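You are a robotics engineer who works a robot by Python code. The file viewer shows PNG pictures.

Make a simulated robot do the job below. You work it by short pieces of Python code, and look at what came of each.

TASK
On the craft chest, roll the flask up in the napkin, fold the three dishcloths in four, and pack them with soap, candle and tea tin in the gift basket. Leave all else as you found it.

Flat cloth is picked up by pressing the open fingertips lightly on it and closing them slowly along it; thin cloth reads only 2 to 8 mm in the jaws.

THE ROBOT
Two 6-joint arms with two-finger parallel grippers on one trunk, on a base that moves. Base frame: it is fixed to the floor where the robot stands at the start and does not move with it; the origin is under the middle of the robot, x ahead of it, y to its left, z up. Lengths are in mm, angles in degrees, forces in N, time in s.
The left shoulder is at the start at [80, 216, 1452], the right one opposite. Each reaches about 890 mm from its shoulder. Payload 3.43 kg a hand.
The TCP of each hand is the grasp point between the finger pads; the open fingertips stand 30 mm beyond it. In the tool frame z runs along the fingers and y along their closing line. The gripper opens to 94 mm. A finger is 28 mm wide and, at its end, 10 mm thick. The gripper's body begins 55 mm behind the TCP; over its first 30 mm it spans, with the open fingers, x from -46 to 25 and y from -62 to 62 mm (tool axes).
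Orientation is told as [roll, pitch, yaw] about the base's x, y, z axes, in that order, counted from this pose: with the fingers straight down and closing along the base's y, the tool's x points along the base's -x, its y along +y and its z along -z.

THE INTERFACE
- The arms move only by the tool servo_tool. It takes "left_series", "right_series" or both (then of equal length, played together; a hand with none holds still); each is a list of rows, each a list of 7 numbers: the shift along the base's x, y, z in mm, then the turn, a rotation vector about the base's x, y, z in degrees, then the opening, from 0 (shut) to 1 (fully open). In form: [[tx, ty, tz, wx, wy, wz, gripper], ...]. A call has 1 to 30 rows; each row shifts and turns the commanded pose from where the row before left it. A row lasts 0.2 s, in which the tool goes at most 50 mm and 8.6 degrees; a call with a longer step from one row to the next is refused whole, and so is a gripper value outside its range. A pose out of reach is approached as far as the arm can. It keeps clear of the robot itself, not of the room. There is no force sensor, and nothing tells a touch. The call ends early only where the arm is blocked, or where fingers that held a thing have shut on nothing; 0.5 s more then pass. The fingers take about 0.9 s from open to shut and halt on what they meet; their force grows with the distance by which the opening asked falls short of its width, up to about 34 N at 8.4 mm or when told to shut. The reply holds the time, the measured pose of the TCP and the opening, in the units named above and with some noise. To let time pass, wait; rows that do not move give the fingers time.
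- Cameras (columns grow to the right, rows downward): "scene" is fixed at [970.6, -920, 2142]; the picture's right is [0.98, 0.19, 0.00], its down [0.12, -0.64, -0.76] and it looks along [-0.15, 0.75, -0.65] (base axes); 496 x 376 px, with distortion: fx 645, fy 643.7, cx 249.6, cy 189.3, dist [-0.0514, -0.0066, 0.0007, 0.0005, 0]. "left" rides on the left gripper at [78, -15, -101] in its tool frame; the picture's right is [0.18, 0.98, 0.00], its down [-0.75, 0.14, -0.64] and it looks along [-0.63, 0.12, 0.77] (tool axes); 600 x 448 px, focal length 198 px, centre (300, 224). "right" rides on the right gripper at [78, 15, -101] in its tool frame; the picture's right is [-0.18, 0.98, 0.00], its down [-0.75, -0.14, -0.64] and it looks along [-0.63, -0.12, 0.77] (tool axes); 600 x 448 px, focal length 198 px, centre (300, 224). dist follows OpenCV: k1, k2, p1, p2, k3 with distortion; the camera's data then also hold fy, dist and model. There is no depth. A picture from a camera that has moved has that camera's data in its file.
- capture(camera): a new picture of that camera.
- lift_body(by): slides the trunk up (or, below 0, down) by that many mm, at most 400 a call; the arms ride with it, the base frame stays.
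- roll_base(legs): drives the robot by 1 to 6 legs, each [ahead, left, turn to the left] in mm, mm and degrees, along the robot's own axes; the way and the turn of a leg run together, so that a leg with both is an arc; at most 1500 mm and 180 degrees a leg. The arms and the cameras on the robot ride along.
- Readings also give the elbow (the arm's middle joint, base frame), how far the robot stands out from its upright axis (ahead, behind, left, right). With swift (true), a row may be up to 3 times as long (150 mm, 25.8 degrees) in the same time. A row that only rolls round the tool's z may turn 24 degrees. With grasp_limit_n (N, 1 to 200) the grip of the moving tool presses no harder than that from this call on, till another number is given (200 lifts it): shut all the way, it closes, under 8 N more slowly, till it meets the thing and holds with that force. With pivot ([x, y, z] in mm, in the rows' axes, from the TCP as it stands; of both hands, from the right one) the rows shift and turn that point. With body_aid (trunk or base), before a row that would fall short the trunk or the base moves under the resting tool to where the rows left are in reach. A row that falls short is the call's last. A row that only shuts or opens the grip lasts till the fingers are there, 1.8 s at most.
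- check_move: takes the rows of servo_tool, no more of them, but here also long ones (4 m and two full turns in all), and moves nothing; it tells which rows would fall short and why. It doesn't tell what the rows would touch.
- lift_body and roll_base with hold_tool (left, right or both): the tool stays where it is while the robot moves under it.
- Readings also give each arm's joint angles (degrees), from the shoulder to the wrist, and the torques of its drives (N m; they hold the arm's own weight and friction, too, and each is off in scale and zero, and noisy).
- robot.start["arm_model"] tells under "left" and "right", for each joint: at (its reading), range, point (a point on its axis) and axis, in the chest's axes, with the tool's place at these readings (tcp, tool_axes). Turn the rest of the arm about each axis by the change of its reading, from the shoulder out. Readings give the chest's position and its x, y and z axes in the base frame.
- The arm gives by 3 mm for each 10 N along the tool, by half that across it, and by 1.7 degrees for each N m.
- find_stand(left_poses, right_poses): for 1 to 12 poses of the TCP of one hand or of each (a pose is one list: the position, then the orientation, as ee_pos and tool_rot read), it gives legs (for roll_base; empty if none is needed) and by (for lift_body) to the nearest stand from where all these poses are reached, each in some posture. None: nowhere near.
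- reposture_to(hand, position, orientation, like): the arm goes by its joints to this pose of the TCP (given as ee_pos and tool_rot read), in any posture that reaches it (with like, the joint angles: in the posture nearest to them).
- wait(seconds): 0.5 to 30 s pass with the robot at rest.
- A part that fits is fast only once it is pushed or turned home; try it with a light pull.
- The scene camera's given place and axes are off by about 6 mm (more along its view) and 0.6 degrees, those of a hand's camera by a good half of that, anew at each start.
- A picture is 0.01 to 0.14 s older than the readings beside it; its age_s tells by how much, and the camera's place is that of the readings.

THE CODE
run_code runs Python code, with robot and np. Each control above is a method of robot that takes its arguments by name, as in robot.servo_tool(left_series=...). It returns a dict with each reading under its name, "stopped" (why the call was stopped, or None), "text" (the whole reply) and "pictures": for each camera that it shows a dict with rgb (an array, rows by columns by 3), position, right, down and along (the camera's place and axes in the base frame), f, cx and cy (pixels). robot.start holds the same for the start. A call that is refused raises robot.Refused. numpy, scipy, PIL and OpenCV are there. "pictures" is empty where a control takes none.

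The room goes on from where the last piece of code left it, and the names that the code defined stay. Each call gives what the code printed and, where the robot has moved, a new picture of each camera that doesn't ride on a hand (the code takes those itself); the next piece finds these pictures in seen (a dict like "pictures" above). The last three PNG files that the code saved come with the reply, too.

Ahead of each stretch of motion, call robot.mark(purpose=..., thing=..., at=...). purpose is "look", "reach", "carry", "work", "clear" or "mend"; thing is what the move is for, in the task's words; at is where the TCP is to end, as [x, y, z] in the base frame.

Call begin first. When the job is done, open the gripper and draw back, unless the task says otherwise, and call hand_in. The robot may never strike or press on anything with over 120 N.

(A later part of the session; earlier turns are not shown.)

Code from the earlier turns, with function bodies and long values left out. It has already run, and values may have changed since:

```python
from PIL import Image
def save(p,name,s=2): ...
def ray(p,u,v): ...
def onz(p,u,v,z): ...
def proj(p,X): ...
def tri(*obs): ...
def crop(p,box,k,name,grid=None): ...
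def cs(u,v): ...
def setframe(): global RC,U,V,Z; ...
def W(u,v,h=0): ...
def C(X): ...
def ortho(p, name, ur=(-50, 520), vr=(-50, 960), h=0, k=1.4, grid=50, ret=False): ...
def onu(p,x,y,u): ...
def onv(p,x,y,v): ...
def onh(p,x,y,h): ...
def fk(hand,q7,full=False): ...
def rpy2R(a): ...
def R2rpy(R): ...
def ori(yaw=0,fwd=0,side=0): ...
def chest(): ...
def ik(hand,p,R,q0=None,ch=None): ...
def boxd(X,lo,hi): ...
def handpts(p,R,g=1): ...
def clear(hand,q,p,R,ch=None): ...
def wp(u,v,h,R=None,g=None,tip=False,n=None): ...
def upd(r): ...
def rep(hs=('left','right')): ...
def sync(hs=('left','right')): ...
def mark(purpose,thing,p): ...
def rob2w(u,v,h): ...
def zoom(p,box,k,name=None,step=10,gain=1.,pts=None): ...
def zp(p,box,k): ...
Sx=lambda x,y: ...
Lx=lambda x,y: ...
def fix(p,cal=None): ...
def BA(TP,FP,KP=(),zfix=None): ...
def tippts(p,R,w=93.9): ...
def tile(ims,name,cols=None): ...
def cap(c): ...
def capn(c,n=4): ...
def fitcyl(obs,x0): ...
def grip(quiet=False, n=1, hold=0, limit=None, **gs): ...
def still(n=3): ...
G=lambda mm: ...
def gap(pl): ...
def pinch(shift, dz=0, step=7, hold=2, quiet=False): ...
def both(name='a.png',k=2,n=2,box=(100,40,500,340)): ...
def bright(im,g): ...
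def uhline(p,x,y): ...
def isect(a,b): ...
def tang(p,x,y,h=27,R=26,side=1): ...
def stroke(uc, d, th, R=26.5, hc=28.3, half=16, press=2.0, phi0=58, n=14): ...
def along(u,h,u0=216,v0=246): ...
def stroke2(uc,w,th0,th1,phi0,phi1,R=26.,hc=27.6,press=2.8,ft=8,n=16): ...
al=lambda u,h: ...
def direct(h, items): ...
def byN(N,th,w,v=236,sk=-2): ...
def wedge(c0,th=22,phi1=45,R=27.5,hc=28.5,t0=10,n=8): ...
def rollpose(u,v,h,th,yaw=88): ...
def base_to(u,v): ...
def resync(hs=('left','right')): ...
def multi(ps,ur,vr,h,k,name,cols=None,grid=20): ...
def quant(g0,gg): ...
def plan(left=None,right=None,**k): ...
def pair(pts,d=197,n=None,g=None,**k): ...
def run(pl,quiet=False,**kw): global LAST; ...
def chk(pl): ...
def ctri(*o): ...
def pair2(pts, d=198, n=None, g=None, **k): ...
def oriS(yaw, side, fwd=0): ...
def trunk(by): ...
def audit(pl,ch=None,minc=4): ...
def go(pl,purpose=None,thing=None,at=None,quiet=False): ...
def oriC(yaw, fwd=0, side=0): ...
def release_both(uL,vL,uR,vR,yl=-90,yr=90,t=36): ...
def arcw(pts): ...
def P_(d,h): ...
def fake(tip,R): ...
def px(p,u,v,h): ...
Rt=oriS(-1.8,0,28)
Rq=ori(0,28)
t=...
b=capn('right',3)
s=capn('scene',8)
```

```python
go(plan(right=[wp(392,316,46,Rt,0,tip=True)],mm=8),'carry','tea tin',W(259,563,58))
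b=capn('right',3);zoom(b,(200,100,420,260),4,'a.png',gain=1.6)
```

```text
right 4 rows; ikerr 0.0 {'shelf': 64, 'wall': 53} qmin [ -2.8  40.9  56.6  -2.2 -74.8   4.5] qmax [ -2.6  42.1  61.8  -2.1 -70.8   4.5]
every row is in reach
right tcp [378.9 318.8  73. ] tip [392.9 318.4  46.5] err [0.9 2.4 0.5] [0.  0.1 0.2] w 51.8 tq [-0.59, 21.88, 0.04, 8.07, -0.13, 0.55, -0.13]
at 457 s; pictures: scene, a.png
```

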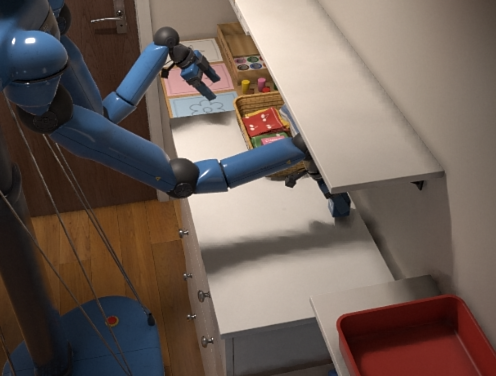

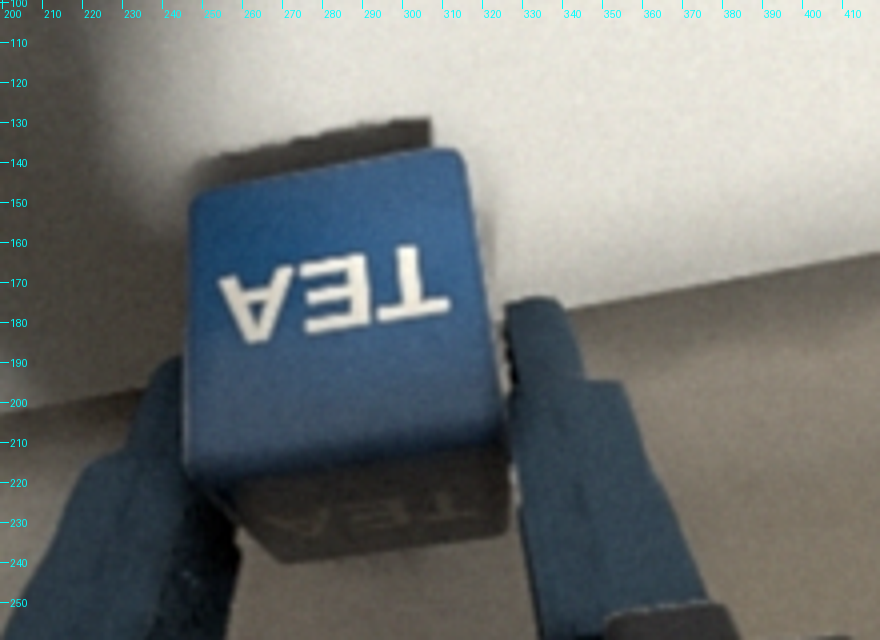

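```python
pl=plan(right=[wp(330,385,88,ori(0,31),0,tip=True),wp(285,465,108,ori(0,31),0,tip=True),wp(274,545,107,ori(0,30),0,tip=True),wp(273,561,86,Rq,0,tip=True),wp(273,561,48,Rq,0,tip=True)],mm=20)
go(pl,'carry','tea tin',W(259,564,60))
b=capn('right',4);s=capn('scene',4);zoom(b,(130,60,430,270),4,'a.png',gain=1.8);zoom(s,(220,90,340,200),8,'s.png',gain=1.2)
```

```text
right 19 rows; ikerr 0.0 {'shelf': 27, 'wall': 66} qmin [-30.3  28.8  65.3 -14.  -93.4   4.9] qmax [ -3.4  39.5  93.7  -2.4 -76.6  28.3]
every row is in reach
right tcp [259.8 563.6  75.5] tip [273.9 563.4  49. ] err [0.9 2.6 1. ] [-0.3  0.1 -0.2] w 51.8 tq [-0.08, 19.35, -0.06, 8.19, -0.37, 0.45, -0.09]
at 462 s; pictures: scene, a.png, s.png
```

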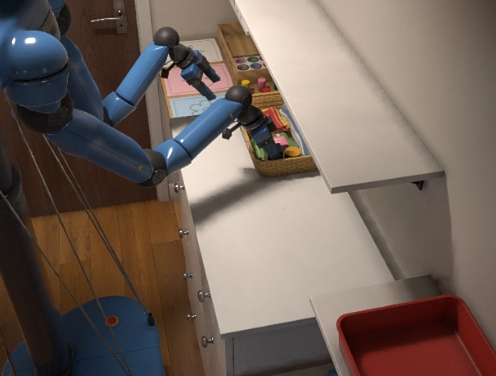

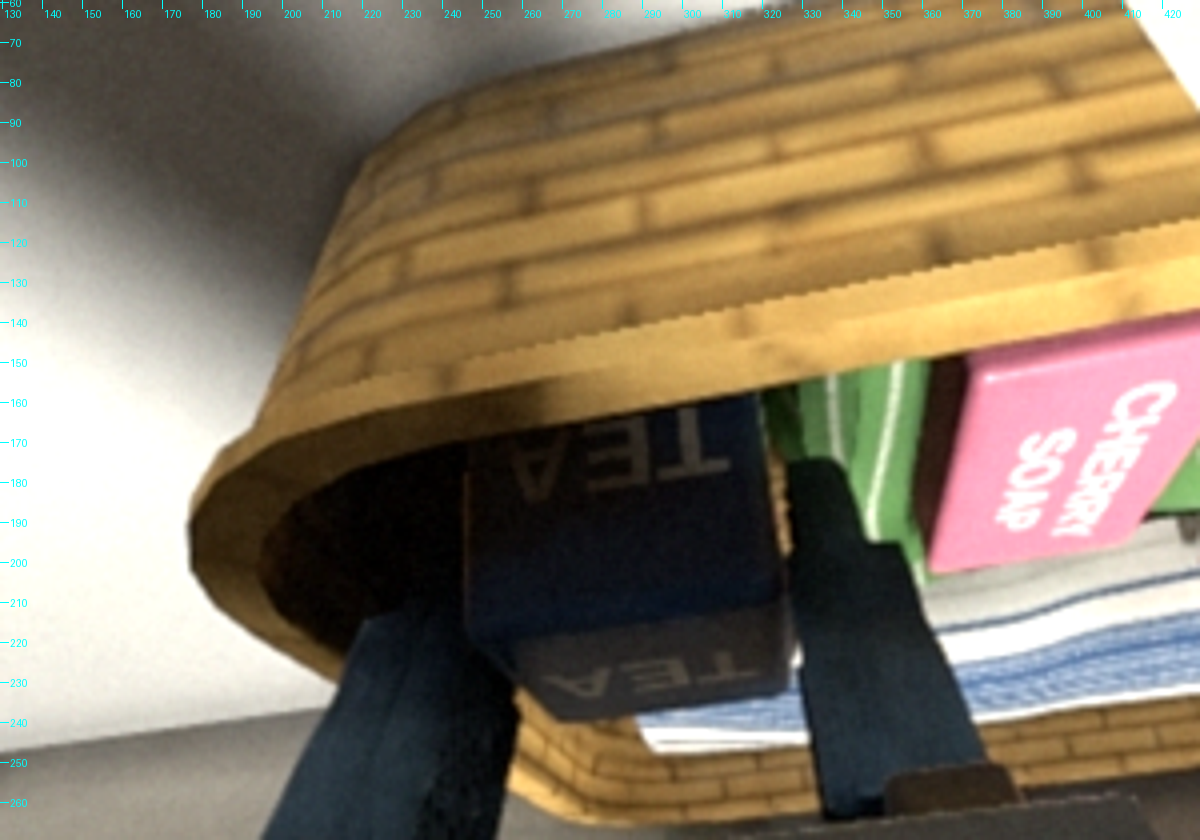

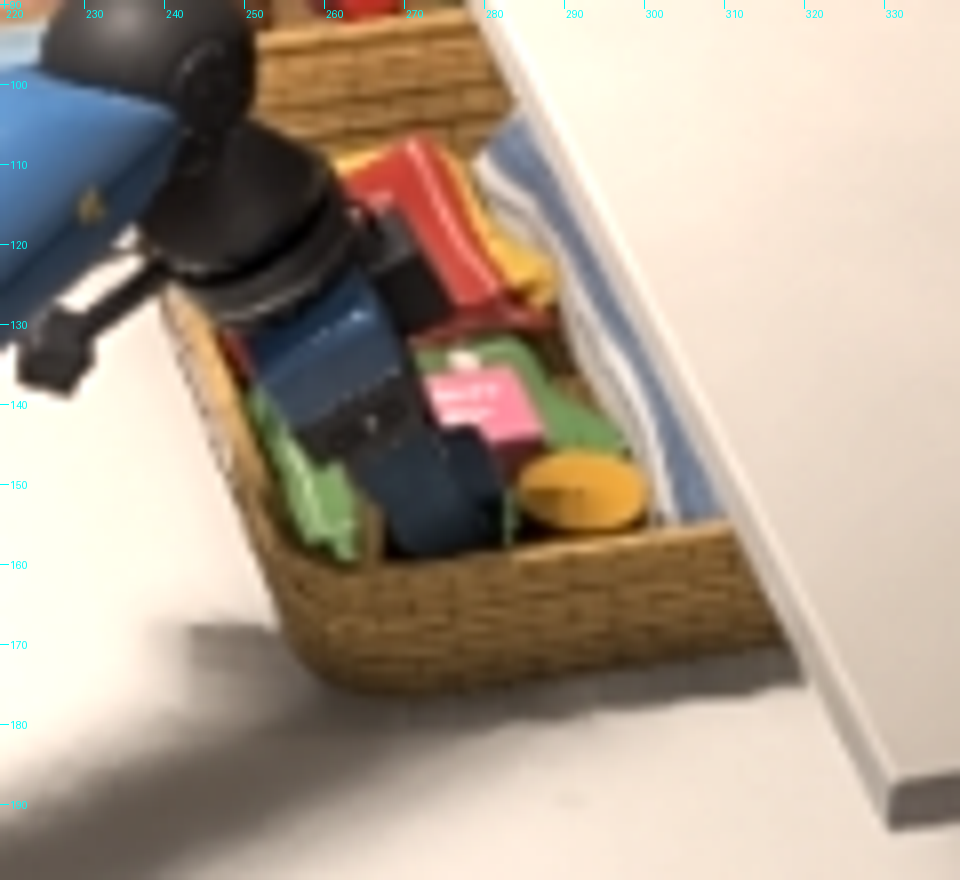

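```python
go(plan(right=[wp(273,561,31.3,Rq,0,tip=True)],mm=6))
```

```text
right 4 rows; ikerr 0.0 {} qmin [-30.3  31.6  75.7 -13.7 -84.9  28.4] qmax [-30.3  32.1  77.4 -13.7 -82.8  28.9]
every row is in reach
right tcp [260.  563.2  60.4] tip [274.  563.1  33.9] err [1.1 2.2 2.6] [-0.2  0.1 -0.1] w 51.8 tq [-0.21, 18.22, 0.08, 6.92, -0.16, 0.43, -0.04]
at 463 s; pictures: scene
```

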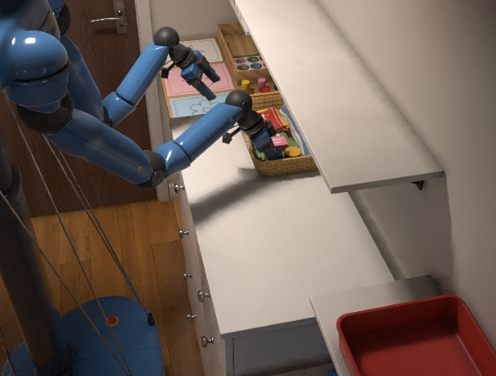

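```python
mark('clear','tea tin',W(110,380,160))
run(direct('right',[(W(273,561.5,32.5),Rq,G(58)),(W(273,562,33),Rq,G(58)),(W(273,562,33),Rq,G(58))]))
go(plan(right=[wp(266,562,66,Rq,G(58),tip=True),wp(245,562,115,ori(0,29),G(66),tip=True),wp(215,555,145,ori(0,30),G(80),tip=True)],mm=16))
a,b=both('a.png',box=(100,20,600,320));s=capn('scene',10);zoom(s,(220,80,340,190),8,'s.png',gain=1.2)
zoom(b,(220,20,520,220),5,'b.png',gain=1.4)
```

```text
right tcp [260.1 564.3  60.2] tip [274.1 564.2  33.7] err [1.2 2.3 0.7] [-0.2  0.1 -0.1] w 57.7 tq [-0.16, 19.62, 0.08, 8.5, -0.33, 0.35, -0.09]
right 10 rows; ikerr 0.0 {'shelf': 54} qmin [ -33.6   29.4   77.   -16.5 -103.9   25.7] qmax [-30.4  32.  100.8 -13.8 -84.3  28.7]
every row is in reach
right tcp [201.  557.3 171.6] tip [216.  557.1 145.6] err [1.  2.3 0.6] [-0.3 -0.  -0. ] w 79.7 tq [-0.46, 18.68, 0.3, 6.61, -0.42, 0.53, -0.09]
at 466 s; pictures: scene, a.png, s.png, b.png
```

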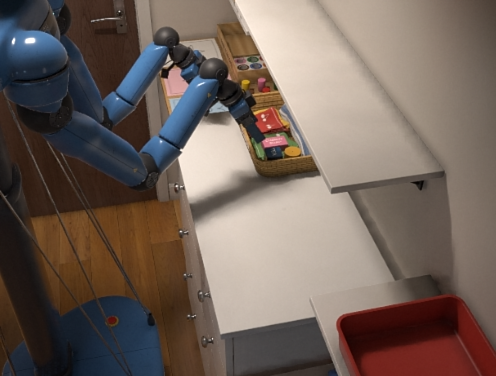

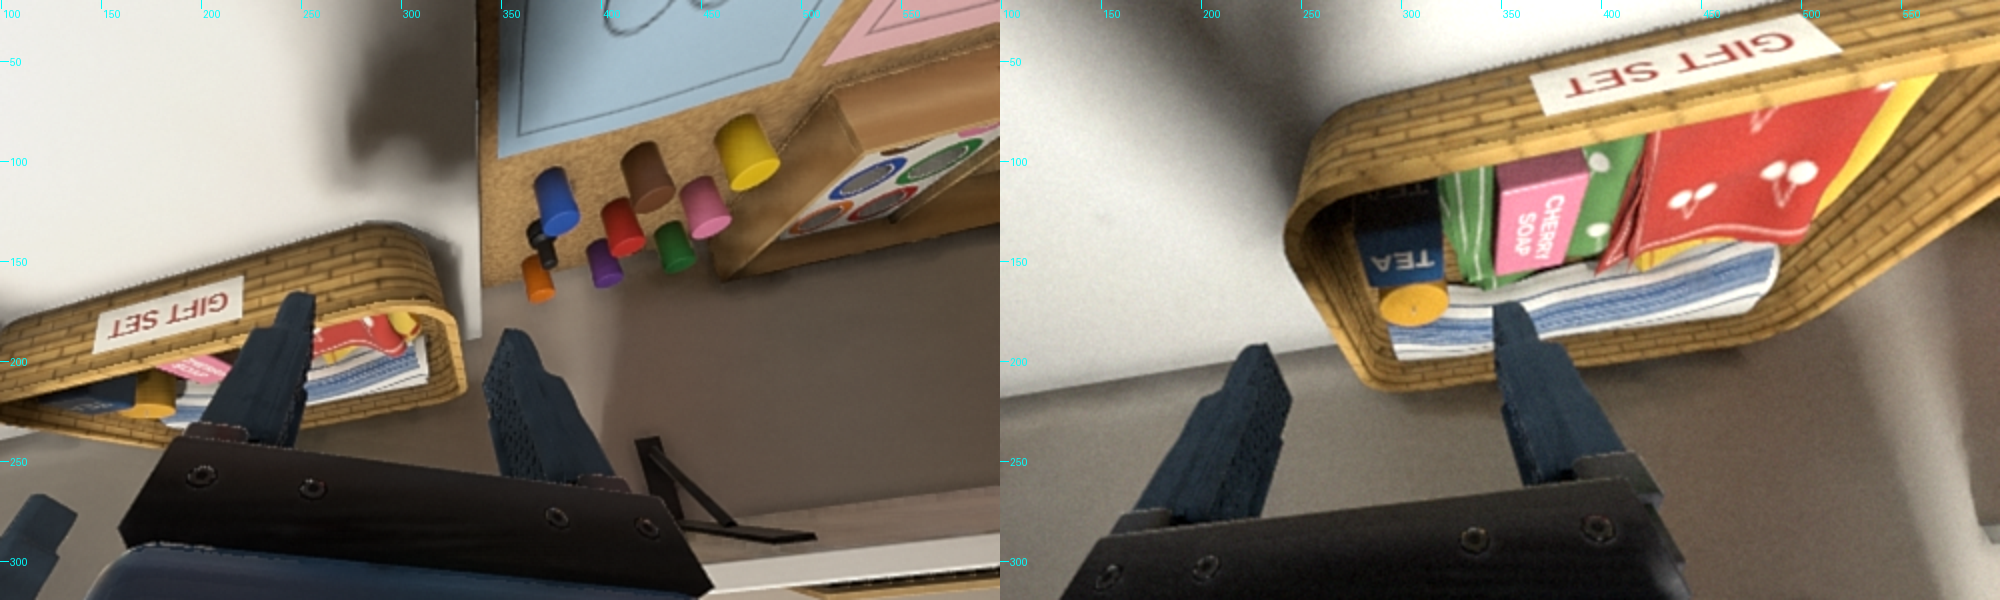

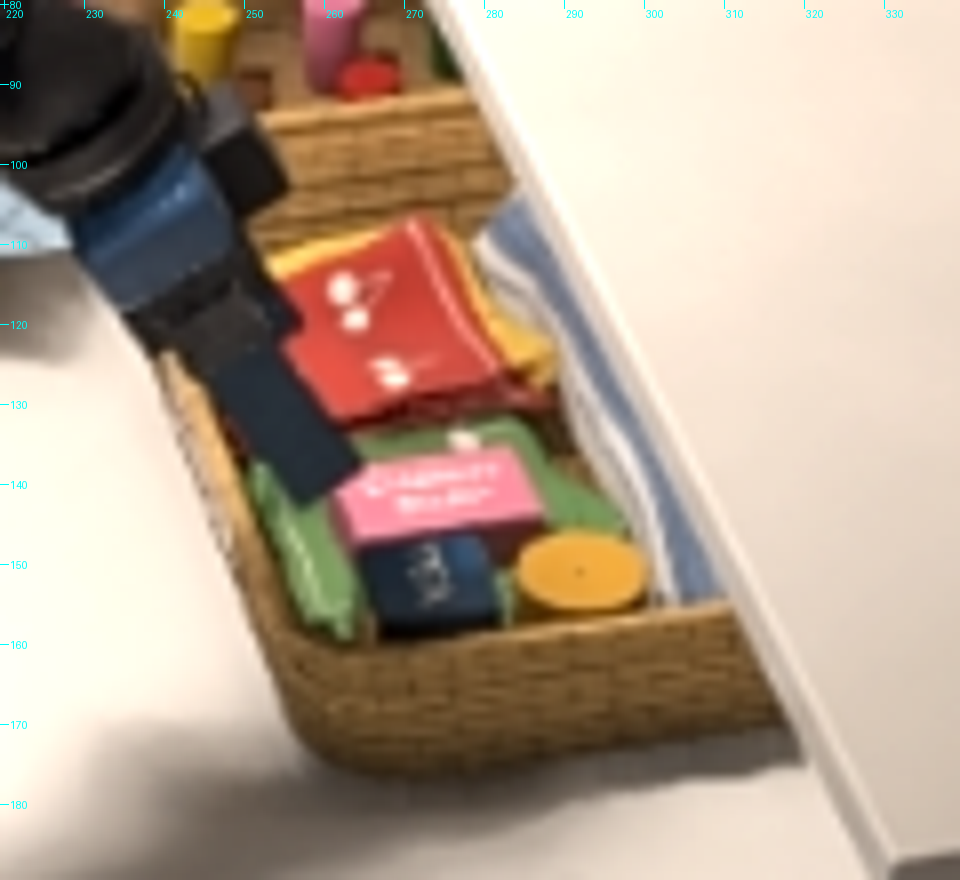

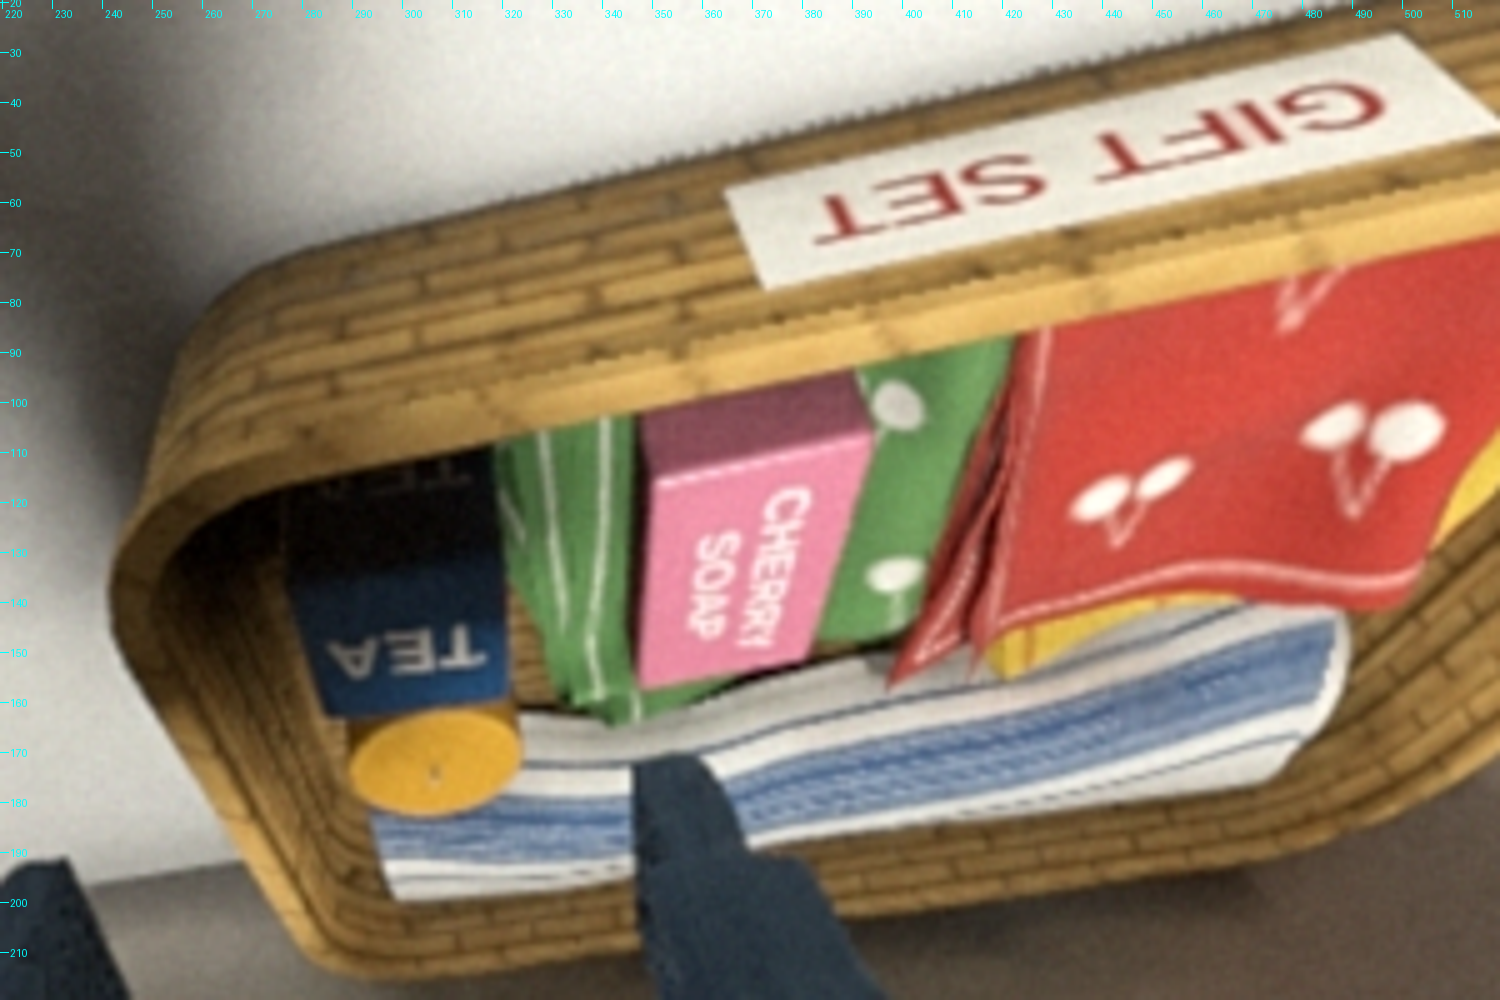

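```python
pl=plan(right=[wp(165,460,155,ori(0,35),1.,tip=True),wp(115,300,150,ori(0,38),1.,tip=True)],left=[wp(105,860,135,ori(-25,41),1.,tip=True)],mm=28)
go(pl,'clear','gift basket',W(97,300,174))
s=capn('scene',10);s0=robot.start['pictures']['scene']['rgb']
tile([Image.fromarray(s0).resize((992,752),Image.BICUBIC),Image.fromarray(s['rgb']).resize((992,752),Image.BICUBIC)],'cmp.png')
zoom(s,(220,80,340,190),9,'s.png',gain=1.15)
```

```text
left 11 rows; ikerr 0.0 {'bodyh': 57} qmin [  22.6    0.5  127.5   13.2 -100.1  -44.5] qmax [ 28.8   7.  136.1  18.5 -98.8 -41. ]
right 11 rows; ikerr 0.0 {'bodyh': 58} qmin [ -33.     1.5  104.1  -16.7 -107.     1. ] qmax [  -1.8   27.6  140.5   -1.  -104.    24.7]
gap 173
every row is in reach
left tcp [ 82.6 860.7 155.4] tip [102.3 860.6 132.8] err [-2.8  0.7 -2.2] [-0.2 -0.2 -0.2] w 93.6 tq [0.31, 6.49, -0.46, 6.86, 0.4, 0.75, 0.0]
right tcp [ 97.8 301.6 175.3] tip [116.1 301.6 151.6] err [1.2 1.6 1.7] [-0.2  0.3  0.1] w 93.9 tq [0.09, 9.45, -0.31, 5.9, -0.27, 0.58, 0.04]
at 469 s; pictures: scene, cmp.png, s.png
```

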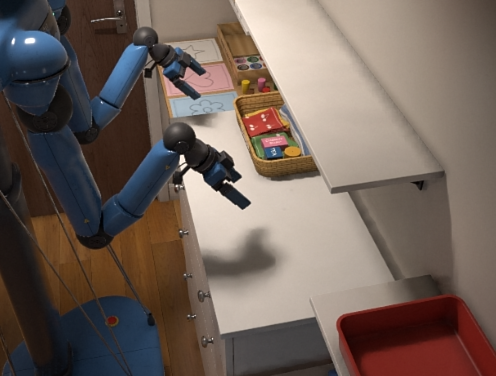

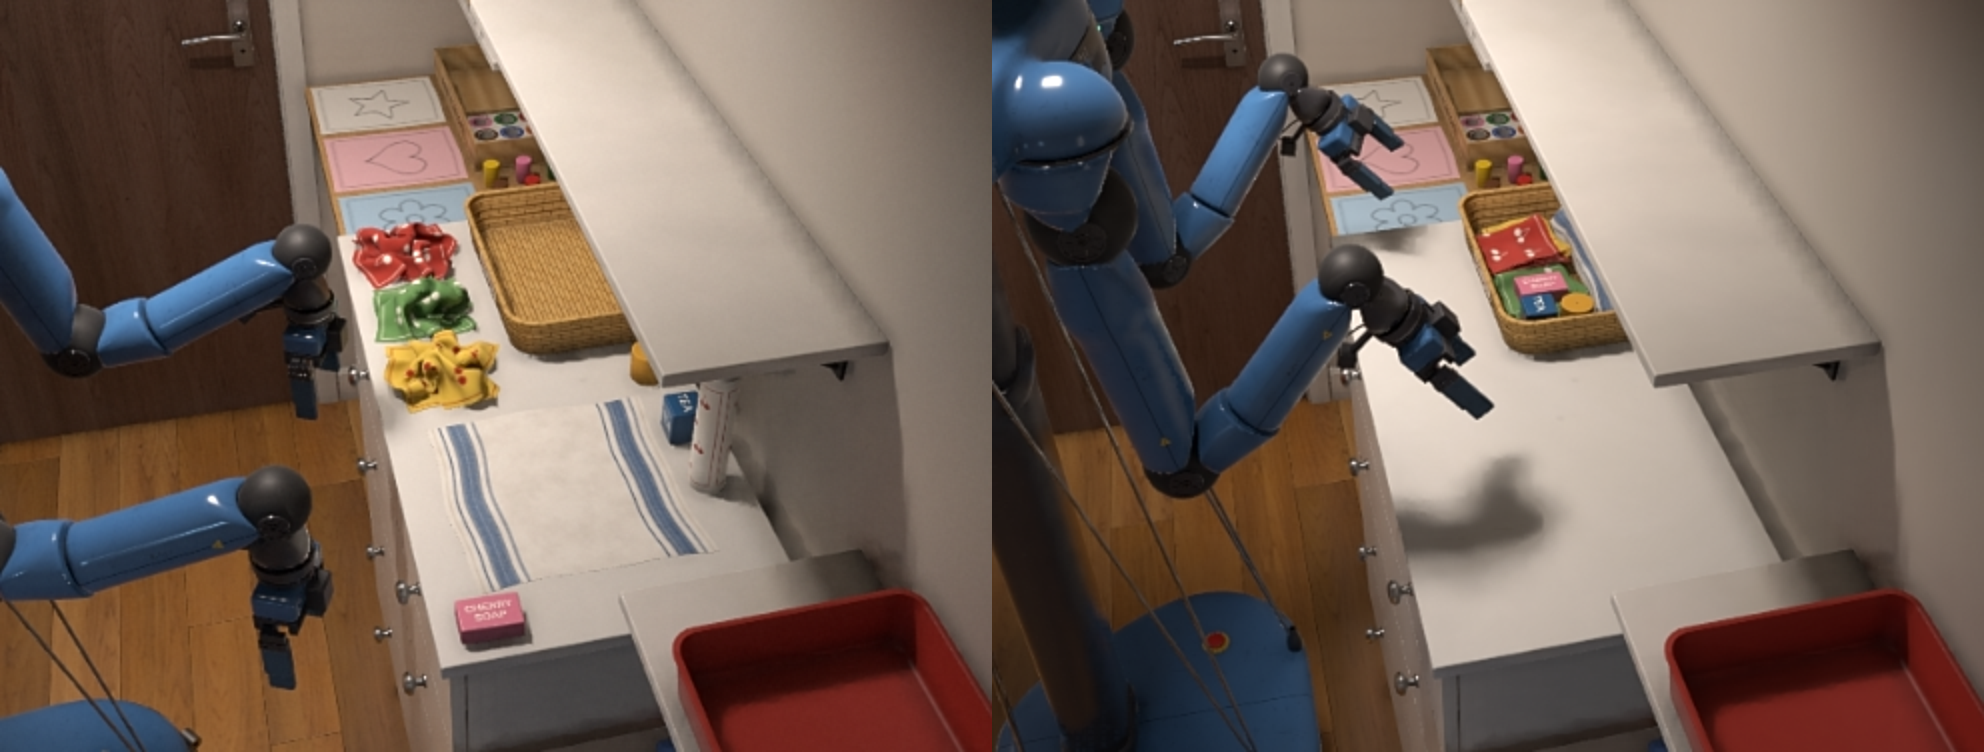

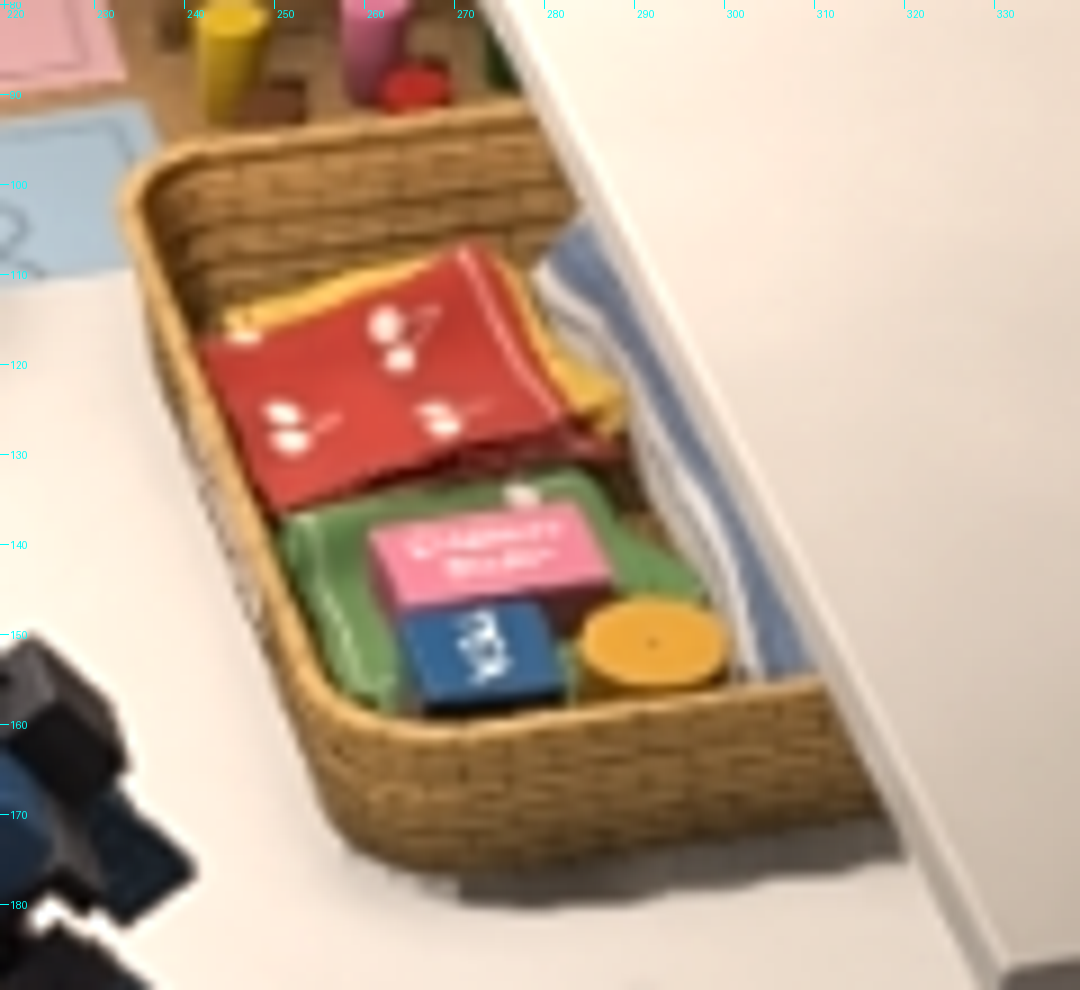

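Request:
hand_in()

```text
Handed in.
```

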